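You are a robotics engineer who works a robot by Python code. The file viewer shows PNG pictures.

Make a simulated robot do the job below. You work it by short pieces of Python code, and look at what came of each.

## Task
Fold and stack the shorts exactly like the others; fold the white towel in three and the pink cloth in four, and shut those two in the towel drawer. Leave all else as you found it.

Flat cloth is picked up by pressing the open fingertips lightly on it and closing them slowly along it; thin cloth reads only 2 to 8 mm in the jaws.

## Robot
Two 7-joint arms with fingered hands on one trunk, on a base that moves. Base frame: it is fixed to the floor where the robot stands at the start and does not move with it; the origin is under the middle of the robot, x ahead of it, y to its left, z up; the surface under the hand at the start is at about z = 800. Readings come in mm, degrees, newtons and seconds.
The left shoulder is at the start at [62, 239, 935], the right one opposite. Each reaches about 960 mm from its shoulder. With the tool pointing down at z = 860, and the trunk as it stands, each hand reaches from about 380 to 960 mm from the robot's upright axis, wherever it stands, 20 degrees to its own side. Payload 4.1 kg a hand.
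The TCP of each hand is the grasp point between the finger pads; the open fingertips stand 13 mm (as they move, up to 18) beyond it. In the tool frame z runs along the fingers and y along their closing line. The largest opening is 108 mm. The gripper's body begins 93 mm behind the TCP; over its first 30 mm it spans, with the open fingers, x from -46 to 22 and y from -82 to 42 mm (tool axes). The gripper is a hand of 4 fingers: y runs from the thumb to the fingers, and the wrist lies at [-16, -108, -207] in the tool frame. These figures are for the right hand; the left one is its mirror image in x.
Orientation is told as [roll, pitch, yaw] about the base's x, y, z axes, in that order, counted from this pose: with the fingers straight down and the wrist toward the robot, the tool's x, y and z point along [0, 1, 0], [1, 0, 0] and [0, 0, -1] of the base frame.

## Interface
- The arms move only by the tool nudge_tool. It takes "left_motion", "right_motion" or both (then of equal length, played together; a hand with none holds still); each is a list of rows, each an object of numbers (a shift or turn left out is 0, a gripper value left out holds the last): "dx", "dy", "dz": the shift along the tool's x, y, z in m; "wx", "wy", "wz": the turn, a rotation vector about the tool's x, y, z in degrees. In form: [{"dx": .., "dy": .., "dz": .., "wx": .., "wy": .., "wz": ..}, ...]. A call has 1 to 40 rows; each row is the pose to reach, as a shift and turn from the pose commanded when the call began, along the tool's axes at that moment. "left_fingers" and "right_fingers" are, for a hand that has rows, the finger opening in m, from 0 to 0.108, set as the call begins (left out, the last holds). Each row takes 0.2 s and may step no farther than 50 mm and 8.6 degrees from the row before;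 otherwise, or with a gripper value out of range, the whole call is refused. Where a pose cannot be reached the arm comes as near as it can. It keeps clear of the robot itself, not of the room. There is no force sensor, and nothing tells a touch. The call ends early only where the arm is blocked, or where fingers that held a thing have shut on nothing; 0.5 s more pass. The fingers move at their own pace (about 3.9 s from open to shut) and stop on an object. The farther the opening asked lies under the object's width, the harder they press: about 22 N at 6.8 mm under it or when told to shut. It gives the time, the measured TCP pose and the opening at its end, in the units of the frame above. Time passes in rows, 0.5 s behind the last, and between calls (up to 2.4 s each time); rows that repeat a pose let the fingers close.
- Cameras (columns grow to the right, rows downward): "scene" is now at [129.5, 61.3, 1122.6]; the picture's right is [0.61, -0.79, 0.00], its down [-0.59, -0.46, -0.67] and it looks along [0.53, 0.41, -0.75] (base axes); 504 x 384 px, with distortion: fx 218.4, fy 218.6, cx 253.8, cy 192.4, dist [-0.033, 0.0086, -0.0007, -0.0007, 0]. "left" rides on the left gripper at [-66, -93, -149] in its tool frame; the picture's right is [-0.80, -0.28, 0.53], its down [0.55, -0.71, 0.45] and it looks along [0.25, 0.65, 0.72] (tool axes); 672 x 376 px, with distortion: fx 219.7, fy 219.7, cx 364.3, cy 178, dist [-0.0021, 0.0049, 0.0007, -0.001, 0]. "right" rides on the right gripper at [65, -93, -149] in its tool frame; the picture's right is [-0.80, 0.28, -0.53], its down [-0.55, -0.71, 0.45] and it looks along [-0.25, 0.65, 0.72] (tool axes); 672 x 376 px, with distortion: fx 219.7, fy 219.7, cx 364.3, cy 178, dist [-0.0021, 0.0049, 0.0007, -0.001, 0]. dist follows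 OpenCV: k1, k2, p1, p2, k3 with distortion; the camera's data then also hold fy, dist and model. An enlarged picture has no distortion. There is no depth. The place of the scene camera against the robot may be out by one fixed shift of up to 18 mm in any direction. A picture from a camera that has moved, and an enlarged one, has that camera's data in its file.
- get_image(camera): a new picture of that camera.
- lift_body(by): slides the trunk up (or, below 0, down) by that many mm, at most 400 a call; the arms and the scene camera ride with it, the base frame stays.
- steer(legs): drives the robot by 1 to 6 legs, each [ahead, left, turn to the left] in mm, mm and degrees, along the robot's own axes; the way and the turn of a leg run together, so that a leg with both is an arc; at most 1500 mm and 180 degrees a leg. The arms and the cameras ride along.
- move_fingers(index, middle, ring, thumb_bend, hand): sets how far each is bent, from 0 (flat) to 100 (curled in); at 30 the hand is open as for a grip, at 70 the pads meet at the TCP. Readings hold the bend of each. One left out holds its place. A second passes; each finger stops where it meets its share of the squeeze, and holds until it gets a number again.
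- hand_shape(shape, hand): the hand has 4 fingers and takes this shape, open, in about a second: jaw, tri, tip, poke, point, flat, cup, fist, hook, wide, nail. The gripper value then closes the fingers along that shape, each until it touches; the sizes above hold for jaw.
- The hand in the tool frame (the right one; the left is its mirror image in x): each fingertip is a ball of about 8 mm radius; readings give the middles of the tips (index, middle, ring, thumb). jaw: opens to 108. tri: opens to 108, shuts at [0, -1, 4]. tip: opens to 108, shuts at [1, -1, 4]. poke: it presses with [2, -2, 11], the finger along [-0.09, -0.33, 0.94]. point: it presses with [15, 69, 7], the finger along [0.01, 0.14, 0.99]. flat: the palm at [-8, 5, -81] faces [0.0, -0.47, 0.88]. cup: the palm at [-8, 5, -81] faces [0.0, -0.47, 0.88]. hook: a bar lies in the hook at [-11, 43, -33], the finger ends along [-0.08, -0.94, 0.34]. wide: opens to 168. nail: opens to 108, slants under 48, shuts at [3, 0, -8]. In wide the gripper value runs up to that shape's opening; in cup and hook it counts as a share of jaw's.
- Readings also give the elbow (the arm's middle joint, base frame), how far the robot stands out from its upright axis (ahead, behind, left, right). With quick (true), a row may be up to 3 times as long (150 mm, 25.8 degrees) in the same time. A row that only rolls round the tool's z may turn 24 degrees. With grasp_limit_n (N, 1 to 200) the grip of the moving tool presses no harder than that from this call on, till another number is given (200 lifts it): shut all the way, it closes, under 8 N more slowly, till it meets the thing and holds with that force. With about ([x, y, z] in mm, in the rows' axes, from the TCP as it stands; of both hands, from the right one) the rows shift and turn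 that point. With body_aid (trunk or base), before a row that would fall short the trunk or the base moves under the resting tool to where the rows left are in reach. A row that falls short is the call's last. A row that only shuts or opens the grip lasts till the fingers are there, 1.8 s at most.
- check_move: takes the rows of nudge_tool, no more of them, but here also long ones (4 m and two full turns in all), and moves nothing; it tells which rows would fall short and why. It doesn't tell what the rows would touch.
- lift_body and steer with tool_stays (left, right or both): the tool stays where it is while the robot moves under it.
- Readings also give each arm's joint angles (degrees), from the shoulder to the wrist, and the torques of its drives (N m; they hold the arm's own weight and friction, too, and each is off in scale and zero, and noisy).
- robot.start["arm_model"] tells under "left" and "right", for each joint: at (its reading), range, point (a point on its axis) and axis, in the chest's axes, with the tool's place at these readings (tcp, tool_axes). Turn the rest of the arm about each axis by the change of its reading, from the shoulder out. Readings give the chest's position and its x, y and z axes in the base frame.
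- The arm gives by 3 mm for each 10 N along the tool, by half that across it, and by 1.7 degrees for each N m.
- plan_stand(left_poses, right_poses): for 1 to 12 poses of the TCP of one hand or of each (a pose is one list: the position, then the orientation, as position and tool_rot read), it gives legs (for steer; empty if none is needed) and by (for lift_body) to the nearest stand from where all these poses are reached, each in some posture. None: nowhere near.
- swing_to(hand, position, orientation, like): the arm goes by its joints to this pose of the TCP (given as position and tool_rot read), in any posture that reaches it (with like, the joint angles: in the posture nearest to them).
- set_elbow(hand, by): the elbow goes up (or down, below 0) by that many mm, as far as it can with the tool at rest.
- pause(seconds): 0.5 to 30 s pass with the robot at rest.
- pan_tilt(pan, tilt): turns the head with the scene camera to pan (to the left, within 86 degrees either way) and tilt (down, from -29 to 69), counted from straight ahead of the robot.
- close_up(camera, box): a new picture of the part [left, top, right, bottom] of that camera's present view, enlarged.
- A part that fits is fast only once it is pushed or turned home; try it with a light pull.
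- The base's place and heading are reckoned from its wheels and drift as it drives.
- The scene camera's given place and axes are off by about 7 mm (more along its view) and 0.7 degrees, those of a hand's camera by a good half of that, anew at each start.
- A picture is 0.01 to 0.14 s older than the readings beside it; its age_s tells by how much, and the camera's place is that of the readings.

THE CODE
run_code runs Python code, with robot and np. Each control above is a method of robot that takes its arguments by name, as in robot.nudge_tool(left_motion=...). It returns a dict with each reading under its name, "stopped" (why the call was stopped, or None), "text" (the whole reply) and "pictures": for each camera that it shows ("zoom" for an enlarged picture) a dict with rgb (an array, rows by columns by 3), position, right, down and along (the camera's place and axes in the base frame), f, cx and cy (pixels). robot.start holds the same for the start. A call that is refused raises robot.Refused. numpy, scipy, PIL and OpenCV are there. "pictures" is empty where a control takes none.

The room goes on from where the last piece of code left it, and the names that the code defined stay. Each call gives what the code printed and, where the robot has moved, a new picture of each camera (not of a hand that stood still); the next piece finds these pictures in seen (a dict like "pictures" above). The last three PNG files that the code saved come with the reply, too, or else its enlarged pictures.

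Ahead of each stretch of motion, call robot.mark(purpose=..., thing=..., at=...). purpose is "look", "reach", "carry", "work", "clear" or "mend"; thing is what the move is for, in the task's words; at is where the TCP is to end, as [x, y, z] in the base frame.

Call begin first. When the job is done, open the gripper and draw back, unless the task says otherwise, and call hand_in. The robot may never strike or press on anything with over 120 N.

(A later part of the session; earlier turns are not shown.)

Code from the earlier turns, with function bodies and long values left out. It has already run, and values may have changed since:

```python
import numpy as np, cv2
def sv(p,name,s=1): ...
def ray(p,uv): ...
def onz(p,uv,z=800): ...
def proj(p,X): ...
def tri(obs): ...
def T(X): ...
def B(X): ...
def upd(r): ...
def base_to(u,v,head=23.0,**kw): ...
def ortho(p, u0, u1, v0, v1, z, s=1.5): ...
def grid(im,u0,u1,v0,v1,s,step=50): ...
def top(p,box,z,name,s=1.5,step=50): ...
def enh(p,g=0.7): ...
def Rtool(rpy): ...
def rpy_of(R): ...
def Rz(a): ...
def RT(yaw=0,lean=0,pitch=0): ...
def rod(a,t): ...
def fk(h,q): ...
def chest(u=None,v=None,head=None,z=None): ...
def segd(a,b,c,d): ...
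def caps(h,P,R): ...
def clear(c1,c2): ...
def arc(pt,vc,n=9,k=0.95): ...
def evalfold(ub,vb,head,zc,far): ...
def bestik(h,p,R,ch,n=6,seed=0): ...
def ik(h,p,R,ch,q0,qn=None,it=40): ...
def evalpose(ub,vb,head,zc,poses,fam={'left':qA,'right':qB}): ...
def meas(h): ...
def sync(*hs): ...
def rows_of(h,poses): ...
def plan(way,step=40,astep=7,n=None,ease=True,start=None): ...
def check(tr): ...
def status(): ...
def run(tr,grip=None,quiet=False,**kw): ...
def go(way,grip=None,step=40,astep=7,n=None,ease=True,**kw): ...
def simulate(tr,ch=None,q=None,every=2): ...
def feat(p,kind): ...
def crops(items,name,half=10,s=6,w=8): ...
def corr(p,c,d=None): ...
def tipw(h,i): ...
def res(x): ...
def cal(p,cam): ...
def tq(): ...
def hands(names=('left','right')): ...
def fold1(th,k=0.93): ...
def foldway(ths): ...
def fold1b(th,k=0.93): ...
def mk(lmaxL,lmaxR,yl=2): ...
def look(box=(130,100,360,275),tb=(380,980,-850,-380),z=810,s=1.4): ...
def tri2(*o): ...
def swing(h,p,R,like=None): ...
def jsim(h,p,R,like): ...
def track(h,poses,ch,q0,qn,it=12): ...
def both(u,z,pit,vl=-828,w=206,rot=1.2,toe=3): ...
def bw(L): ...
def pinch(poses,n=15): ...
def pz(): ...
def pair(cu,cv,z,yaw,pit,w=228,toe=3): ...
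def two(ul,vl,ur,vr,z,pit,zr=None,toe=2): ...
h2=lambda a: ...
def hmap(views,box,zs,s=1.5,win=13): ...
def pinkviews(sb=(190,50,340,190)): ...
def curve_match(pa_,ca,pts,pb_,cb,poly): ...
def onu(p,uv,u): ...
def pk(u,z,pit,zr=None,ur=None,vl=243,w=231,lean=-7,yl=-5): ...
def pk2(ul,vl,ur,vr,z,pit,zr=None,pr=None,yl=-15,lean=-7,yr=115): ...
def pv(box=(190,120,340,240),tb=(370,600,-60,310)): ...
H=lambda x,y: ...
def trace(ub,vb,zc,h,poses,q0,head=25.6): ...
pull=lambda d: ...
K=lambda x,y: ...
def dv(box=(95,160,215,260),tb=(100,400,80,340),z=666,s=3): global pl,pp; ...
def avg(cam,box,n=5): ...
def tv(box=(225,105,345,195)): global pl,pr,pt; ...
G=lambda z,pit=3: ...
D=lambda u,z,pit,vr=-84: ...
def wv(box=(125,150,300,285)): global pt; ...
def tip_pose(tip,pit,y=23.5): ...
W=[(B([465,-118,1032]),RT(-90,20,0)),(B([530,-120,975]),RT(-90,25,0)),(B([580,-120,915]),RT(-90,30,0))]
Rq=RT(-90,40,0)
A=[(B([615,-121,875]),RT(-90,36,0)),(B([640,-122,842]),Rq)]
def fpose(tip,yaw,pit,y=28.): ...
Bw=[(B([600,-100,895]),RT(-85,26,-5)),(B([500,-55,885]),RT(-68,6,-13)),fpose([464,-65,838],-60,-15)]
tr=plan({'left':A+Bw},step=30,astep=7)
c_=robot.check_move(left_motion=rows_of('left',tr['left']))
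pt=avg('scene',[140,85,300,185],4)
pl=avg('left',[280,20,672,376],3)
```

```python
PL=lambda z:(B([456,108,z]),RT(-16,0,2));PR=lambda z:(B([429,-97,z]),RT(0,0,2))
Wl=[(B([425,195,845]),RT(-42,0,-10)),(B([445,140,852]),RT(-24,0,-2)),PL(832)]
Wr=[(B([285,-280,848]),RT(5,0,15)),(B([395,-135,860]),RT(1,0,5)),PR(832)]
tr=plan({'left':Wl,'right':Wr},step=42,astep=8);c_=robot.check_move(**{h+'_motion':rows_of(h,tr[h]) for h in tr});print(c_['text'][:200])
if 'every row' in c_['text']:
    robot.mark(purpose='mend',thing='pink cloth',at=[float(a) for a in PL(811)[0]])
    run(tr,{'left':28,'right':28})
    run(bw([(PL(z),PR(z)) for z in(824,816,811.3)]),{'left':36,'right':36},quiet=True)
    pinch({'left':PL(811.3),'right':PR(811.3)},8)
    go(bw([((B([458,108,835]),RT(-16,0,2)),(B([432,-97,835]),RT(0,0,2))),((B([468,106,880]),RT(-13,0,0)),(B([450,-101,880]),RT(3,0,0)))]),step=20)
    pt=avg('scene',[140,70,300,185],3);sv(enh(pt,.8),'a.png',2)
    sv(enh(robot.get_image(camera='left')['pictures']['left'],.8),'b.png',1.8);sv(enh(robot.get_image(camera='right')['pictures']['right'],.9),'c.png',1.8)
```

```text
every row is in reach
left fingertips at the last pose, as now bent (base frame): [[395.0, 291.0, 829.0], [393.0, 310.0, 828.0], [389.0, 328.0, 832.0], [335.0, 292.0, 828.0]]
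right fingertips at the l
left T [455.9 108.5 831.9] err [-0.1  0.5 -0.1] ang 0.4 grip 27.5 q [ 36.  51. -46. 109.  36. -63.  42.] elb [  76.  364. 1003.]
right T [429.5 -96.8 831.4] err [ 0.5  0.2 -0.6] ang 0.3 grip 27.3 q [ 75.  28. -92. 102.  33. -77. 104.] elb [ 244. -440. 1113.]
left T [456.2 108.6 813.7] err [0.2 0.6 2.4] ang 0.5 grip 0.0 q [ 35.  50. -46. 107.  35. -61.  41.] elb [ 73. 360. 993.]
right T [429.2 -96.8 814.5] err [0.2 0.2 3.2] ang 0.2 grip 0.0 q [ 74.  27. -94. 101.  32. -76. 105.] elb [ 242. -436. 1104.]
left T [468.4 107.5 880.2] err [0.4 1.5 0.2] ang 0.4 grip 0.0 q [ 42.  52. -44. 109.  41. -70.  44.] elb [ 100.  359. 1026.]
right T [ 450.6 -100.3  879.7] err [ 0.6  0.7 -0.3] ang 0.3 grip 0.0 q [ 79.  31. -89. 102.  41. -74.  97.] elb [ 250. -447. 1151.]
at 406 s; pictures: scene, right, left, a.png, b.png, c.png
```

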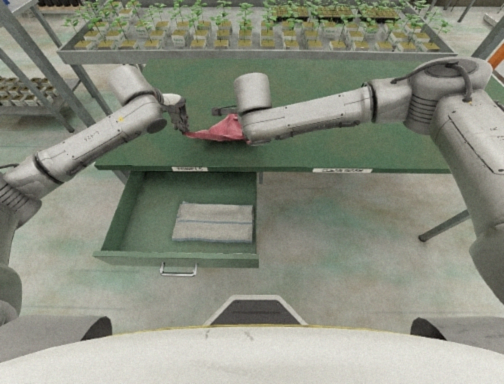

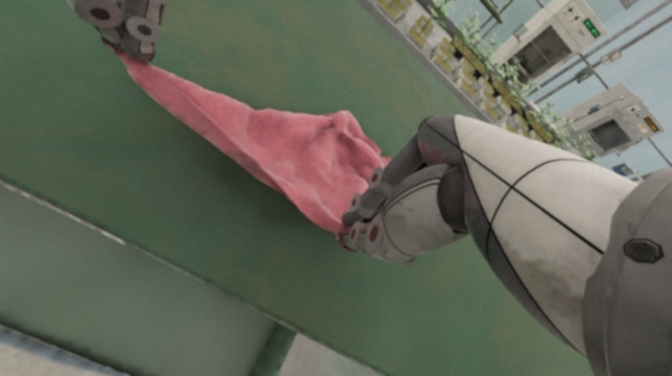

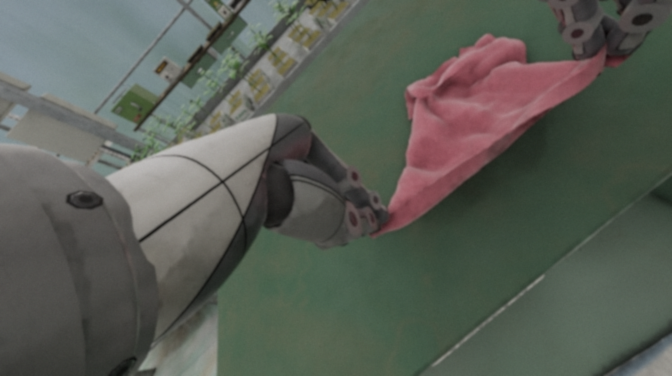

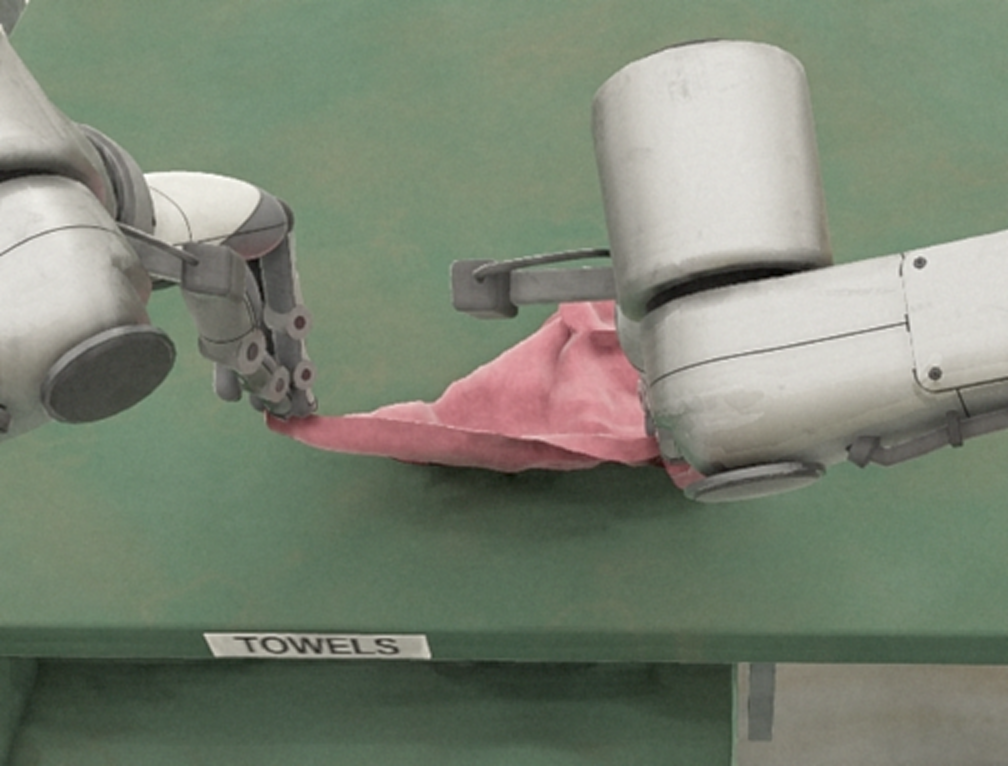

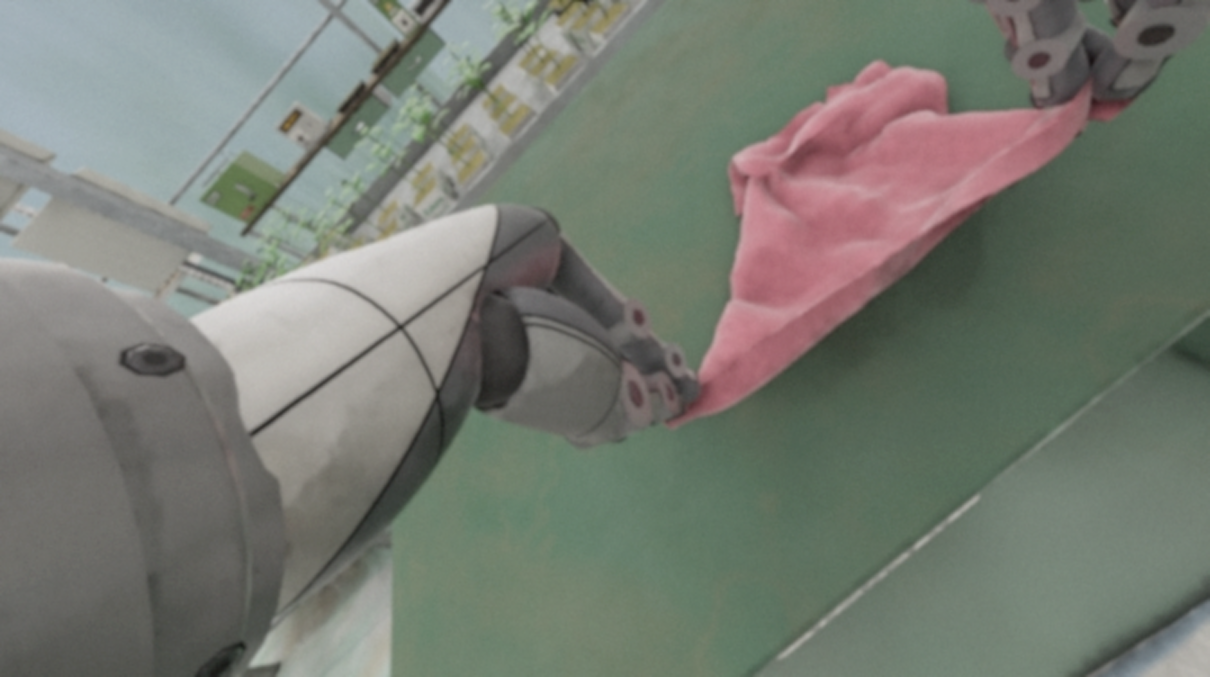

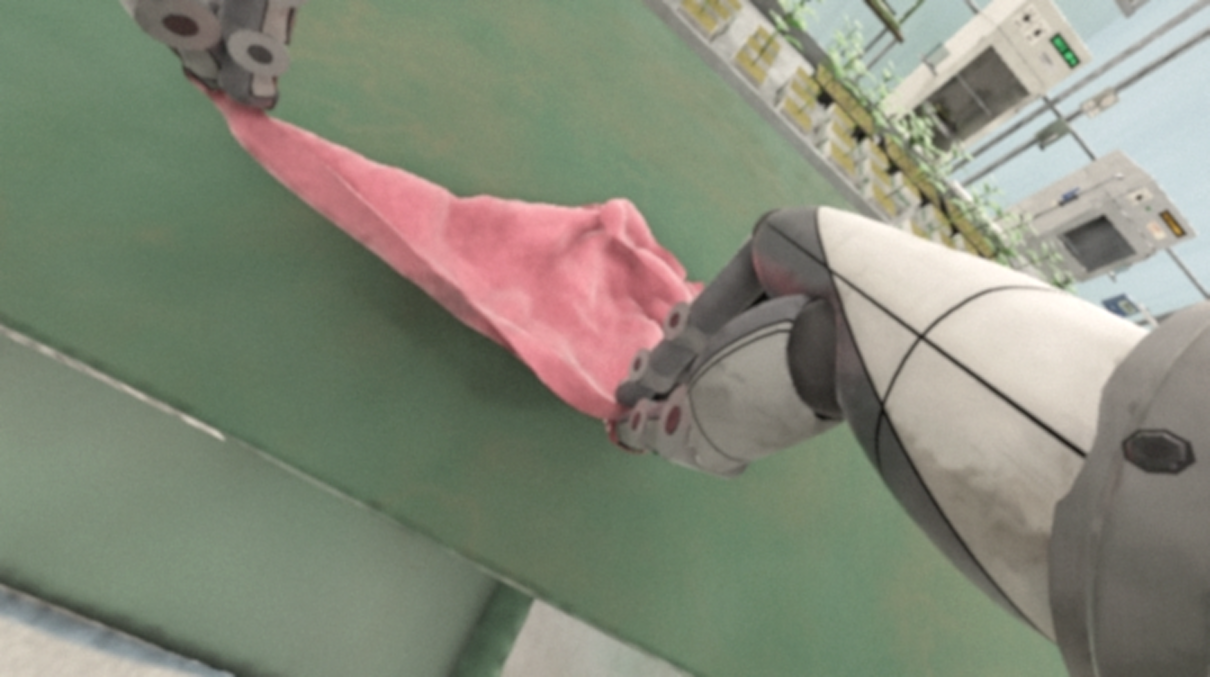

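```python
E=lambda u,vc,z,pit,w=209,du=0,toe=7:two(u+du,vc+w/2,u-du,vc-w/2,z,pit,toe=toe)
L=[E(480,-25,960,8,du=5),E(490,-80,1045,18,du=2),E(495,-130,1090,24)]
tr=plan(bw(L),step=32,astep=7);c_=robot.check_move(**{h+'_motion':rows_of(h,tr[h]) for h in tr});print(c_['text'][:200])
if 'every row' in c_['text']:
    run(tr)
    pt=avg('scene',[160,30,350,185],3);sv(enh(pt,.8),'a.png',2)
    sv(enh(robot.get_image(camera='left')['pictures']['left'],.8),'b.png',1.6);sv(enh(robot.get_image(camera='right')['pictures']['right'],.9),'c.png',1.6)
```

```text
every row is in reach
left fingertips at the last pose, as now bent (base frame): [[464.0, 183.0, 1087.0], [457.0, 201.0, 1087.0], [448.0, 218.0, 1092.0], [458.0, 190.0, 1087.0]]
right fingertips at t
left T [ 495.   -24.5 1090.7] err [0.  1.  0.7] ang 0.1 grip 0.0 q [ 59.  41. -45. 118.  21. -88.  60.] elb [ 190.  276. 1072.]
right T [ 495.7 -233.9 1089.2] err [ 0.7  0.6 -0.8] ang 0.2 grip 0.0 q [ 87.  57. -84. 120.  29. -71.  91.] elb [ 192. -583. 1253.]
at 411 s; pictures: scene, right, left, a.png, b.png, c.png
```

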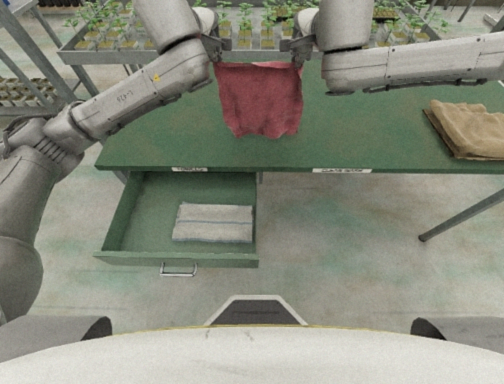

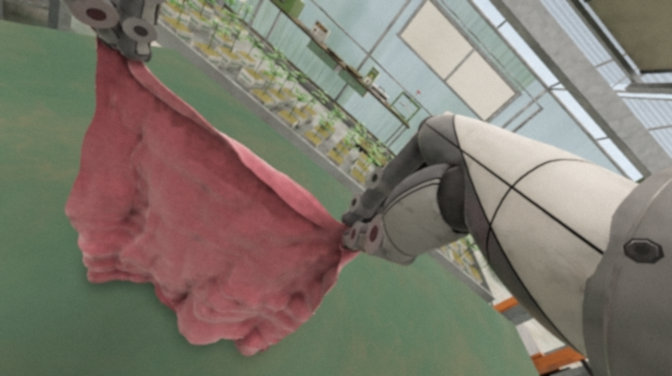

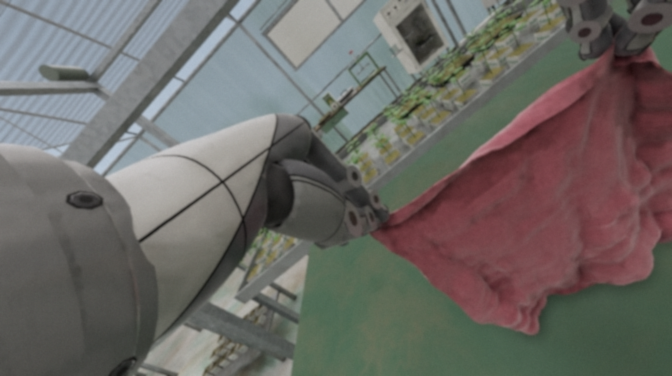

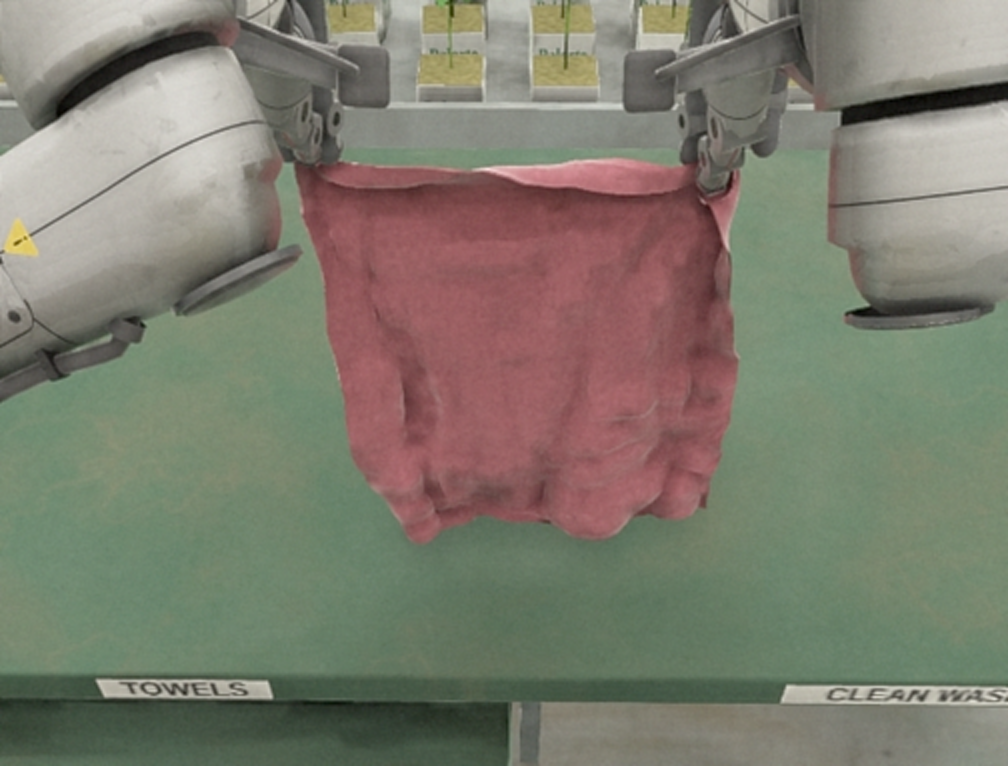

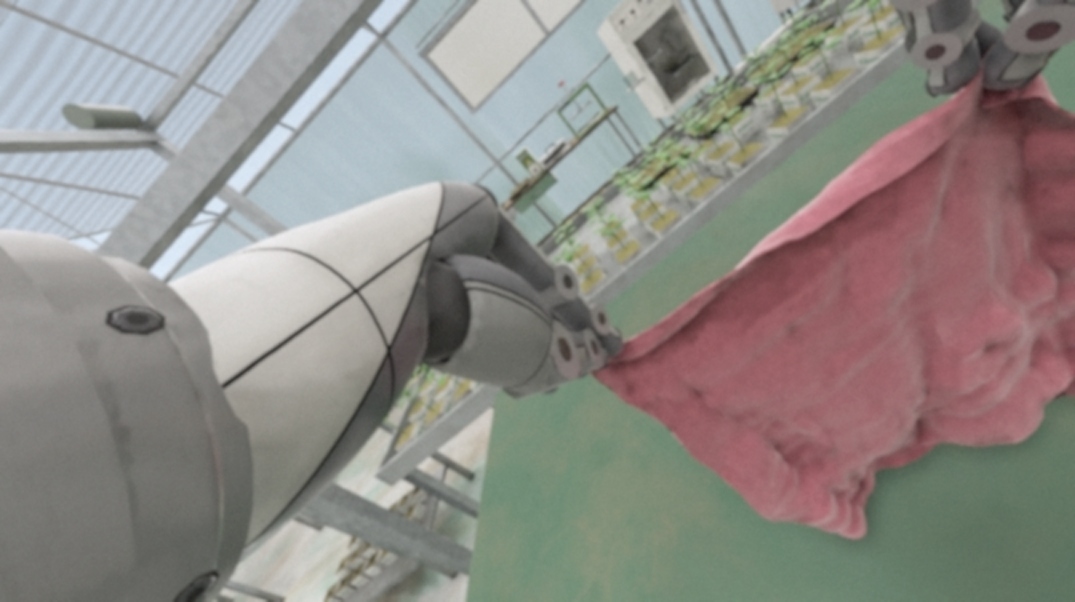

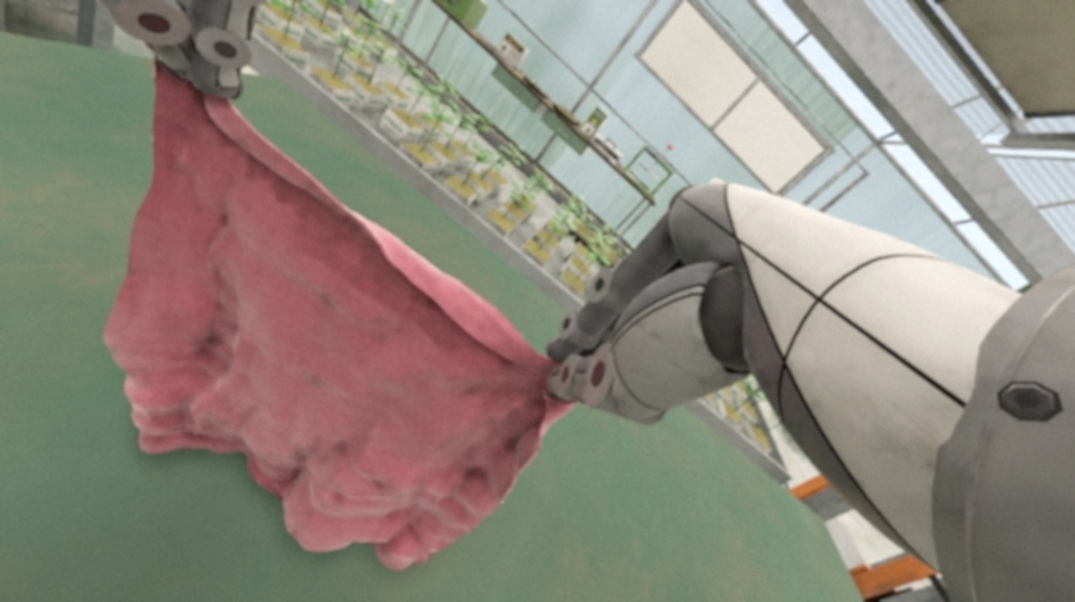

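```python
c=cal(pt,'scene');print(onu(c,[H(590,540),H(422,543),H(480,517),H(706,506)],497).round().tolist())
L=[E(590,-132,1078,30),E(635,-132,1050,33),E(590,-132,1018,30),E(500,-132,970,22),E(418,-132,922,12)]
tr=plan(bw(L),step=26,astep=7);c_=robot.check_move(**{h+'_motion':rows_of(h,tr[h]) for h in tr});print(c_['text'][:200])
def sviews(box=(180,75,340,185),tb=(370,640,-300,40)):
    global pt
    pt=avg('scene',box,3);sv(enh(pt,.8),'a.png',2)
    a=enh(robot.get_image(camera='left')['pictures']['left'],.8);b=enh(robot.get_image(camera='right')['pictures']['right'],.9)
    sv(np.hstack([a[:,200:],b[:,:480]]),'b.png',1.6)
    top(cal(pt,'scene'),tb,804,'c.png',3,20)
if 'every row' in c_['text']:
    robot.mark(purpose='work',thing='pink cloth',at=[float(a) for a in L[-1][0][0]])
    run(tr);sviews()
```

```text
[[497.0, -191.0, 811.0], [497.0, -66.0, 806.0], [497.0, -110.0, 833.0], [497.0, -272.0, 845.0]]
every row is in reach
left fingertips at the last pose, as now bent (base frame): [[395.0, 146.0, 918.0], [388.0, 166.0, 918.0], [380.0, 183.0, 923.0], [390.0, 154.0, 920.0]]
right fingertips at the l
left T [417.9 -27.  922.5] err [-0.1  0.5  0.5] ang 0.2 grip 0.0 q [ 44.  39. -52. 123.  15. -88.  65.] elb [132. 289. 984.]
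right T [ 417.6 -236.5  921.3] err [-0.4  0.  -0.7] ang 0.3 grip 0.0 q [ 72.  54. -90. 125.  22. -74.  97.] elb [ 188. -591. 1163.]
at 417 s; pictures: scene, right, left, a.png, b.png, c.png
```

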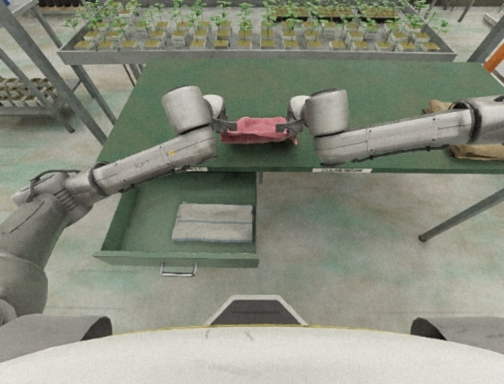

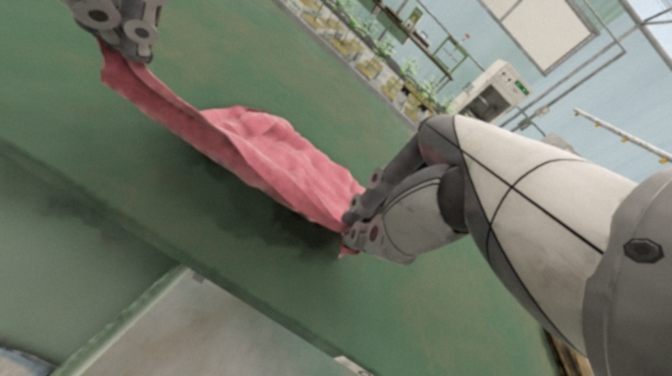

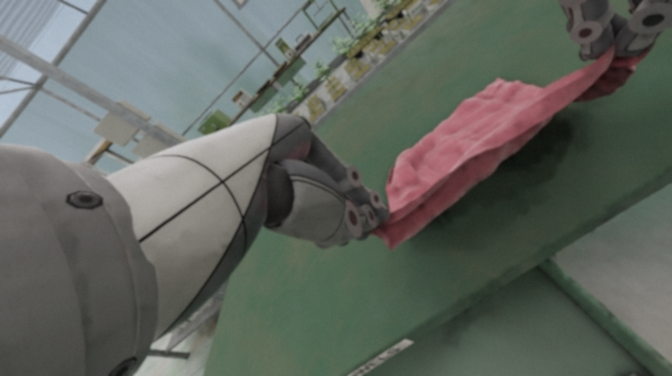

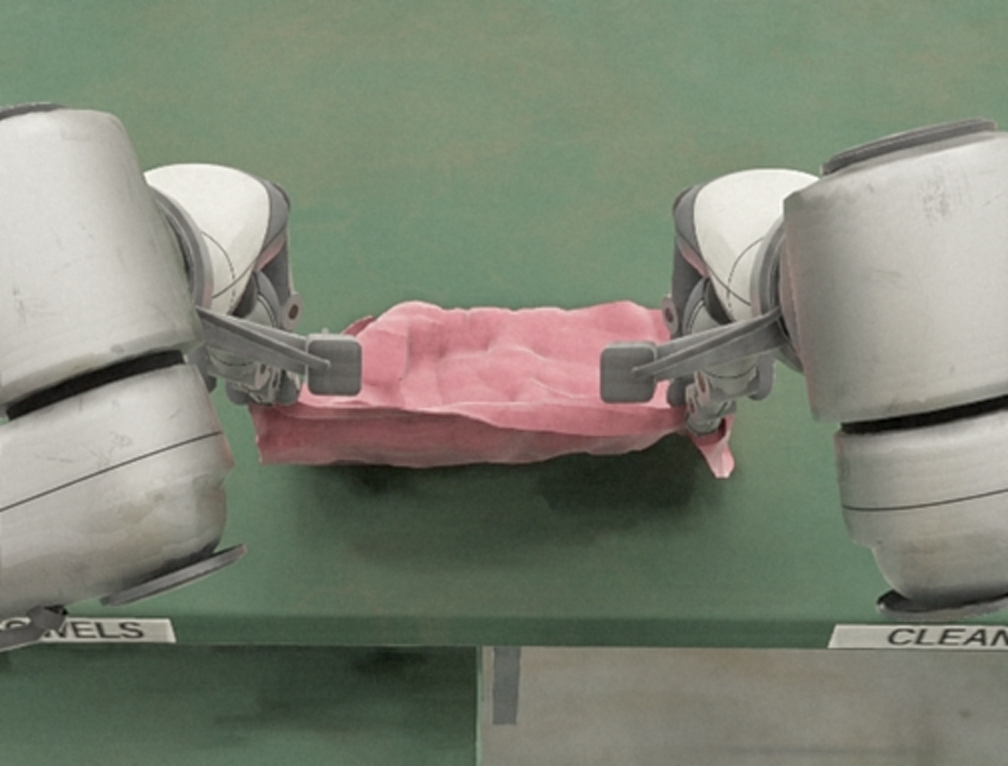

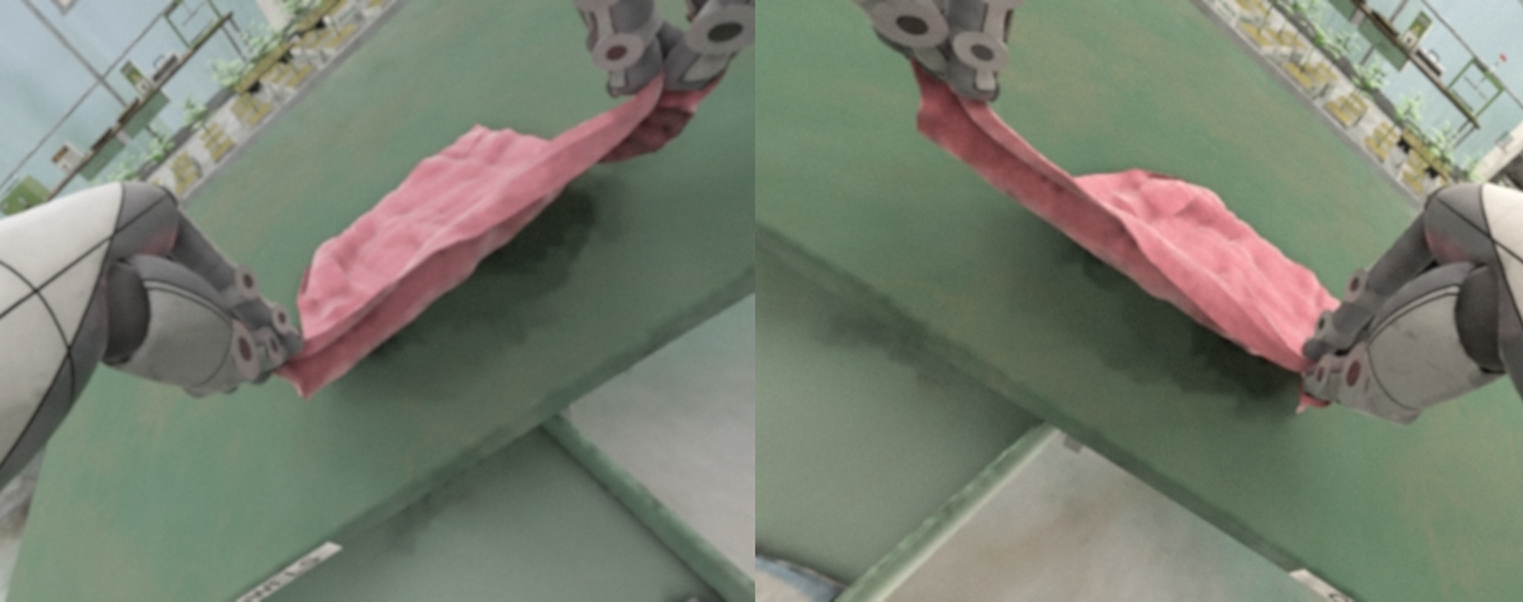

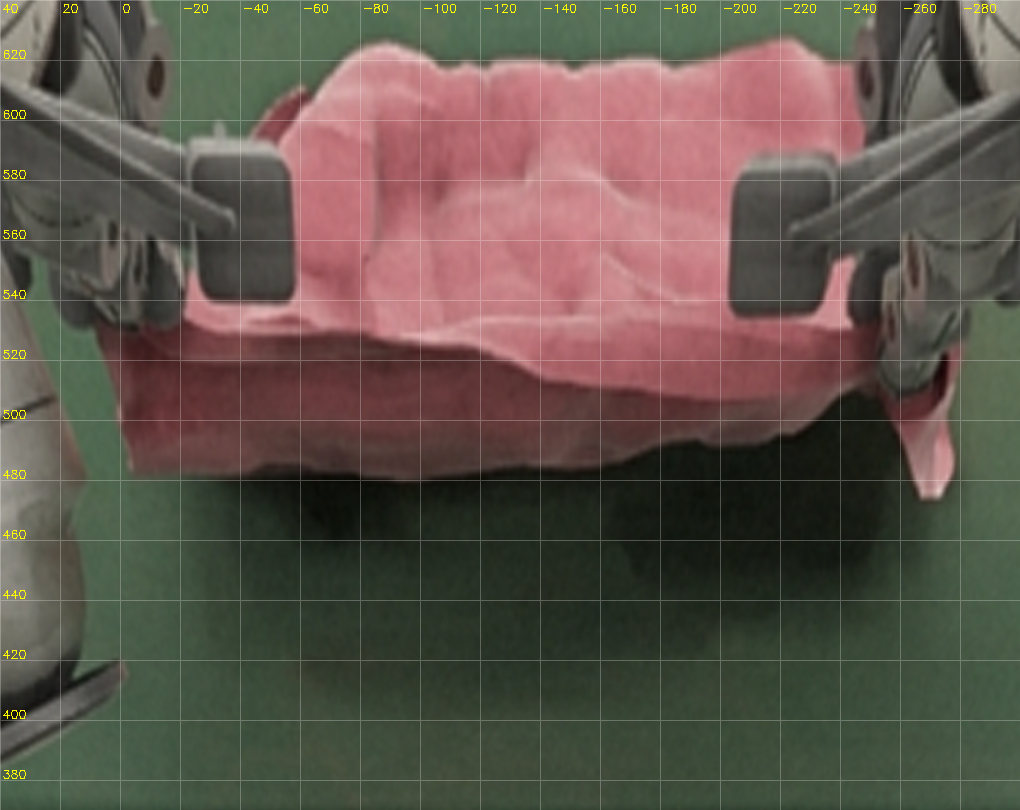

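```python
sv(enh(avg('scene',[222,105,286,153],5),.7),'a.png',2)
sv(enh(avg('left',[370,60,560,250],5),.7),'b.png',2)
sv(enh(avg('right',[170,80,380,240],5),.8),'c.png',2)
```

```text
at 418 s; pictures: a.png, b.png, c.png
```

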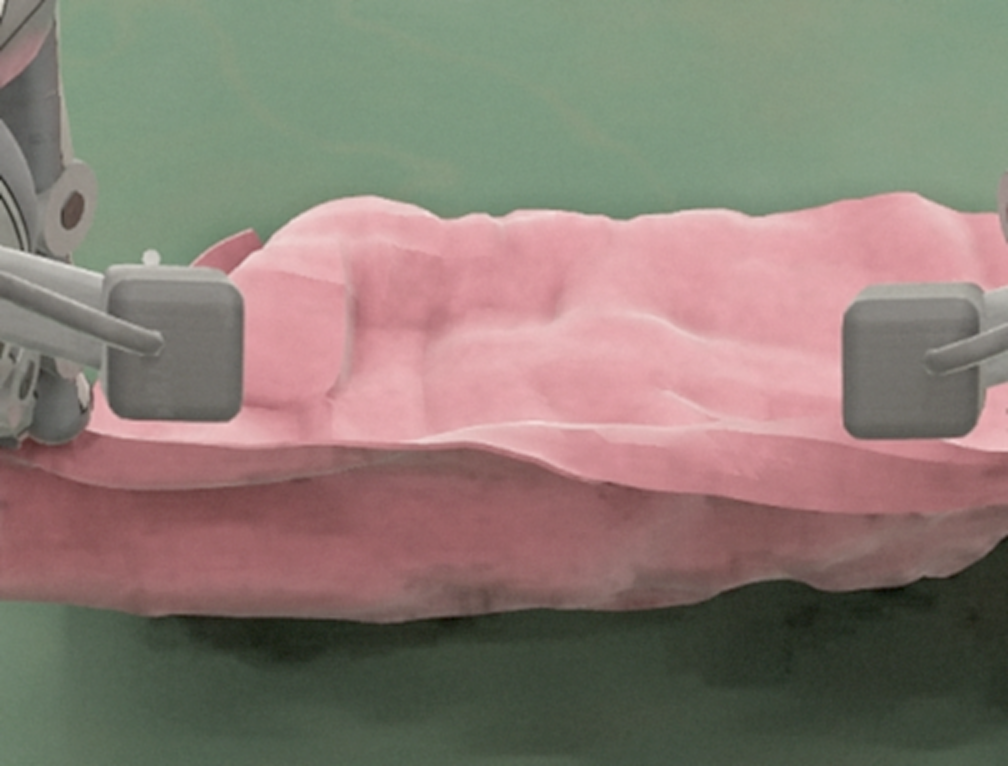

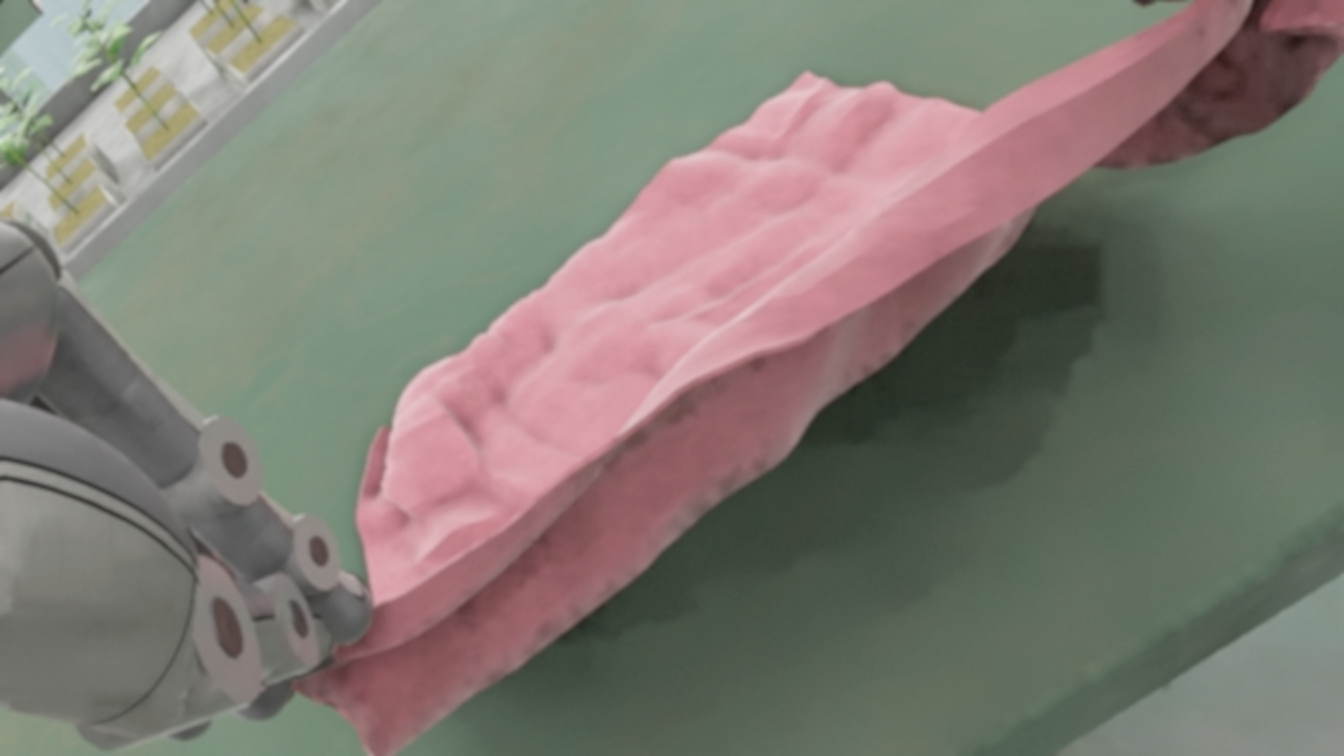

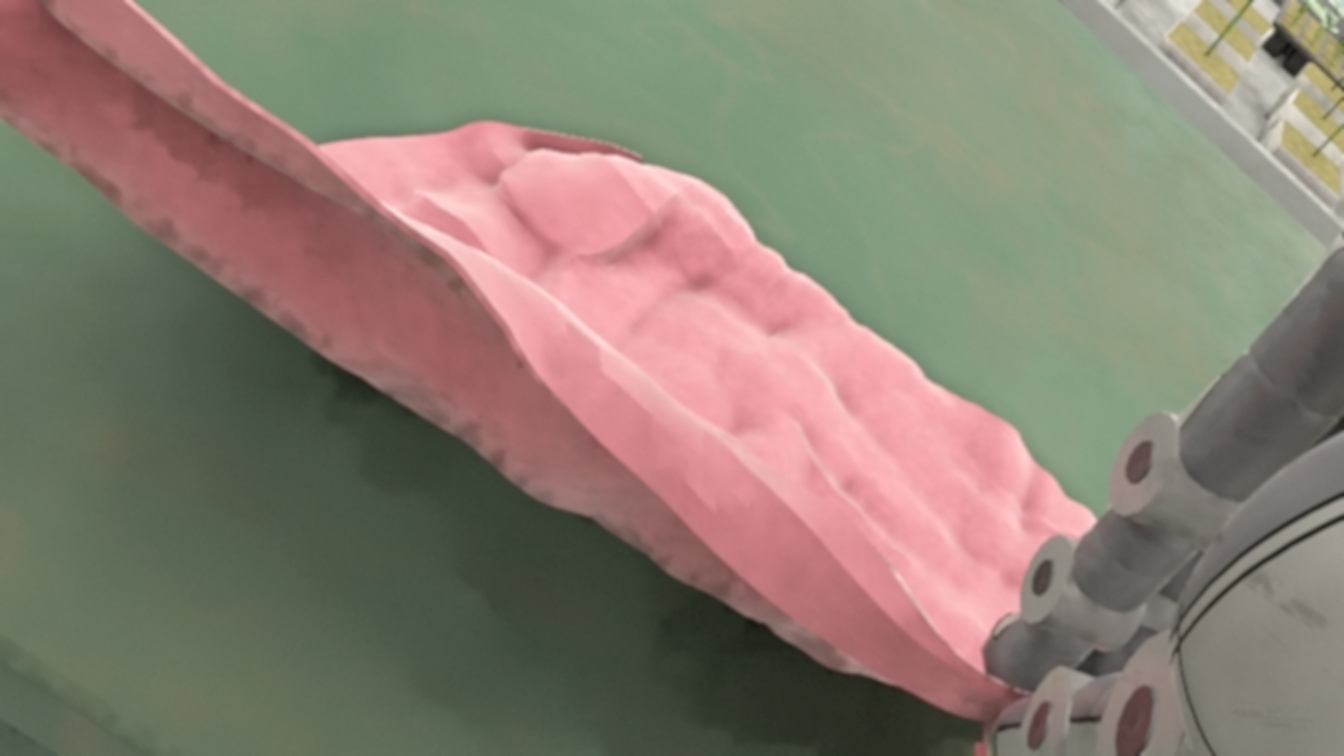

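```python
L=[E(375,-150,922,10,w=212),E(332,-170,922,8,w=214)]
tr=plan(bw(L),step=24,astep=7);c_=robot.check_move(**{h+'_motion':rows_of(h,tr[h]) for h in tr});print(c_['text'][:200])
if 'every row' in c_['text']:
    run(tr);sviews((190,90,350,210),(350,600,-340,0))
```

```text
every row is in reach
left fingertips at the last pose, as now bent (base frame): [[334.0, 77.0, 917.0], [320.0, 96.0, 920.0], [318.0, 114.0, 923.0], [330.0, 85.0, 920.0]]
right fingertips at the last
left T [332.2 -63.  922.2] err [ 0.2 -0.   0.2] ang 0.2 grip 0.0 q [  43.   34.  -56.  134.   14. -102.   70.] elb [132. 263. 963.]
right T [ 331.7 -276.5  921.4] err [-0.3  0.5 -0.6] ang 0.3 grip 0.0 q [ 69.  62. -91. 140.  21. -79. 100.] elb [ 152. -637. 1170.]
at 420 s; pictures: scene, right, left, a.png, b.png, c.png
```

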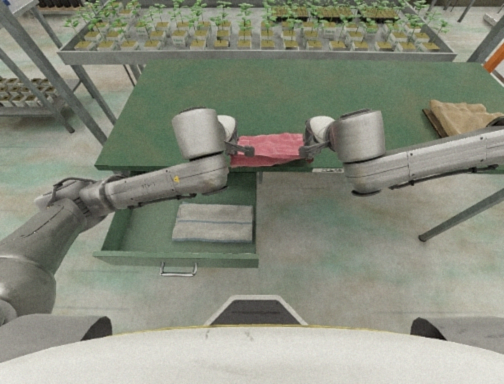

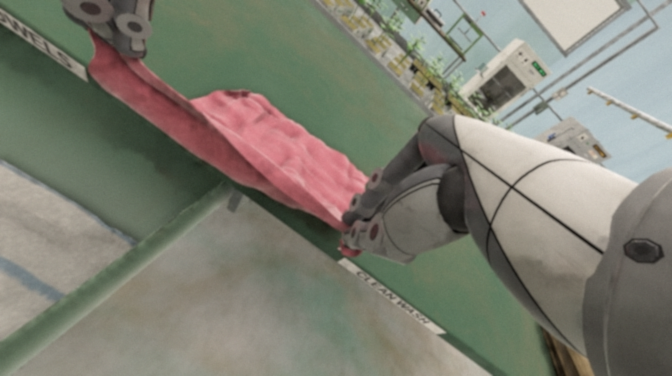

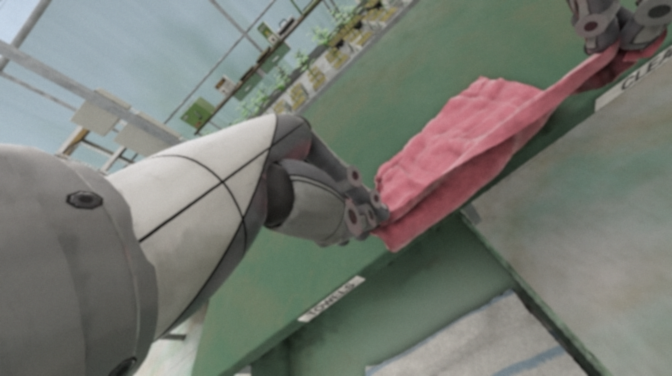

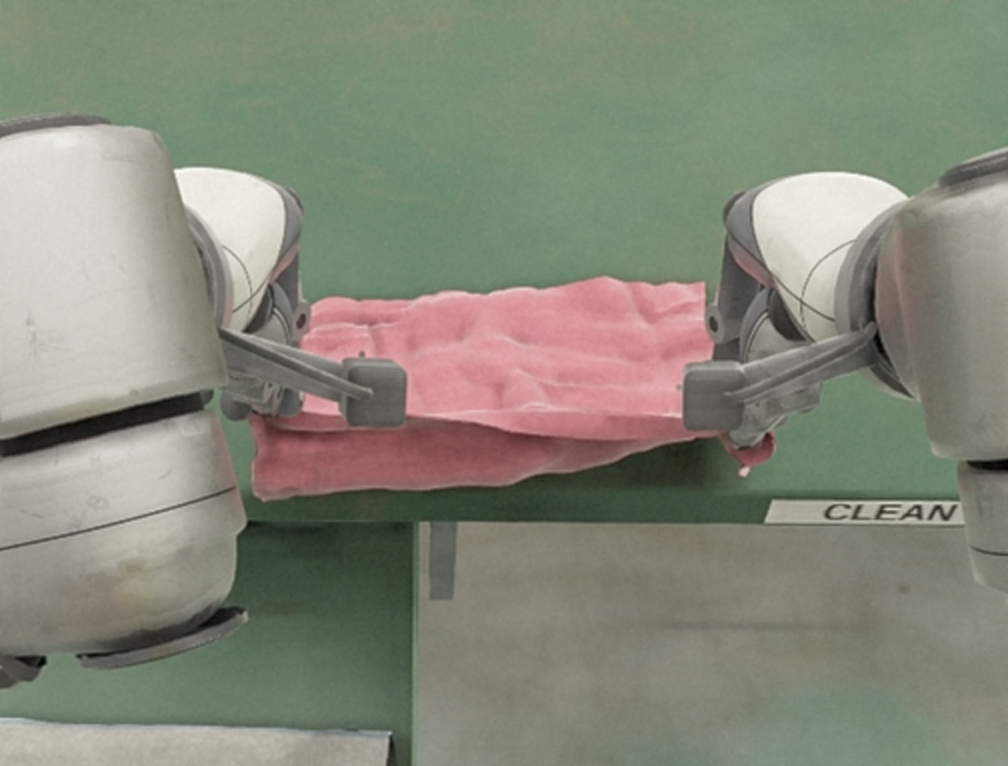

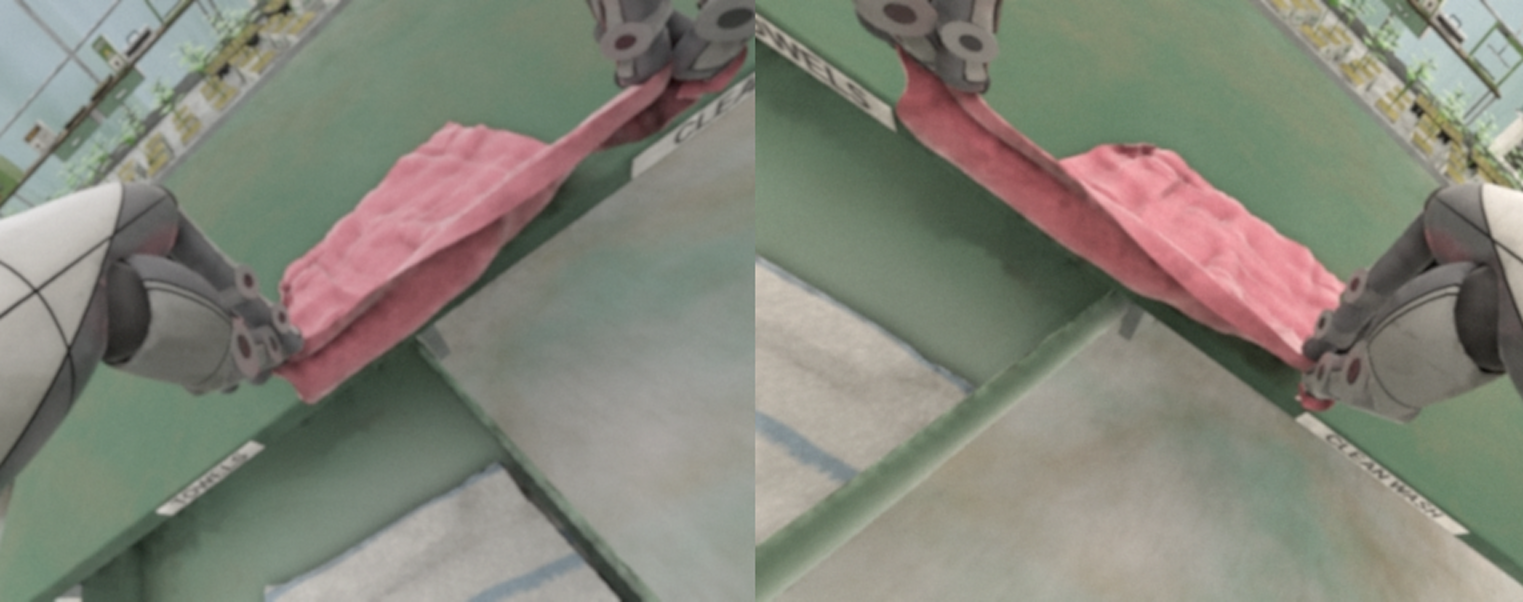

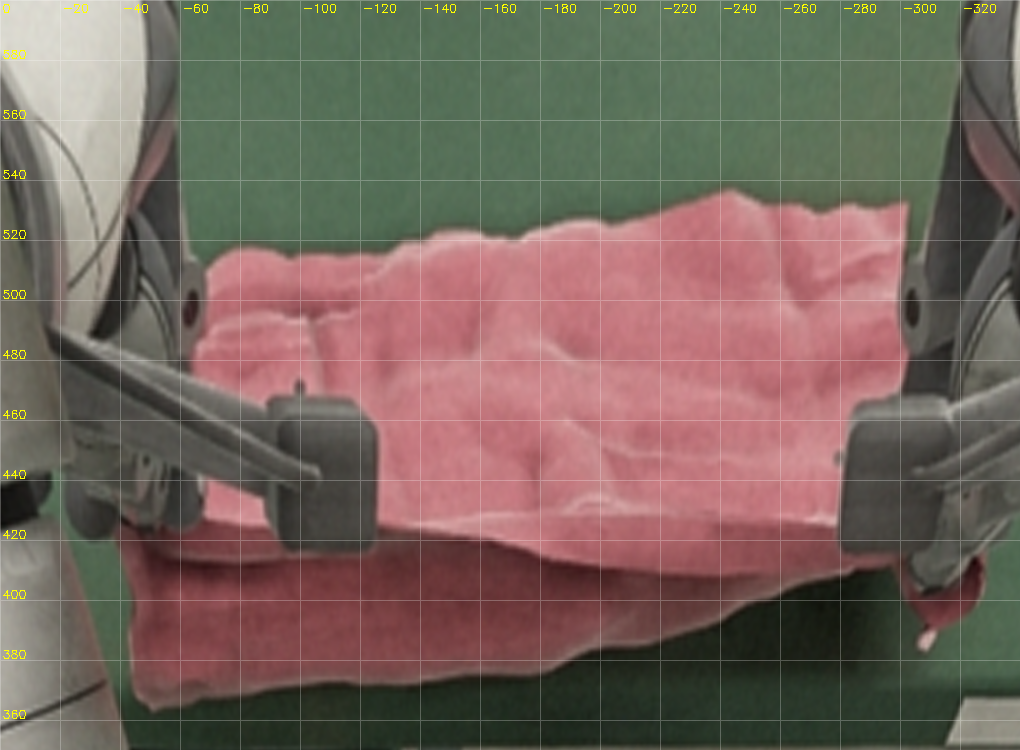

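```python
ps=avg('scene',[222,122,266,156],6);sv(enh(ps,.7),'a.png',2)
pl=avg('left',[360,150,440,220],6);sv(enh(pl,.7),'b.png',1.6)
pr=avg('right',[185,72,285,135],6);sv(enh(pr,.8),'c.png',2)
```

```text
at 420 s; pictures: a.png, b.png, c.png
```

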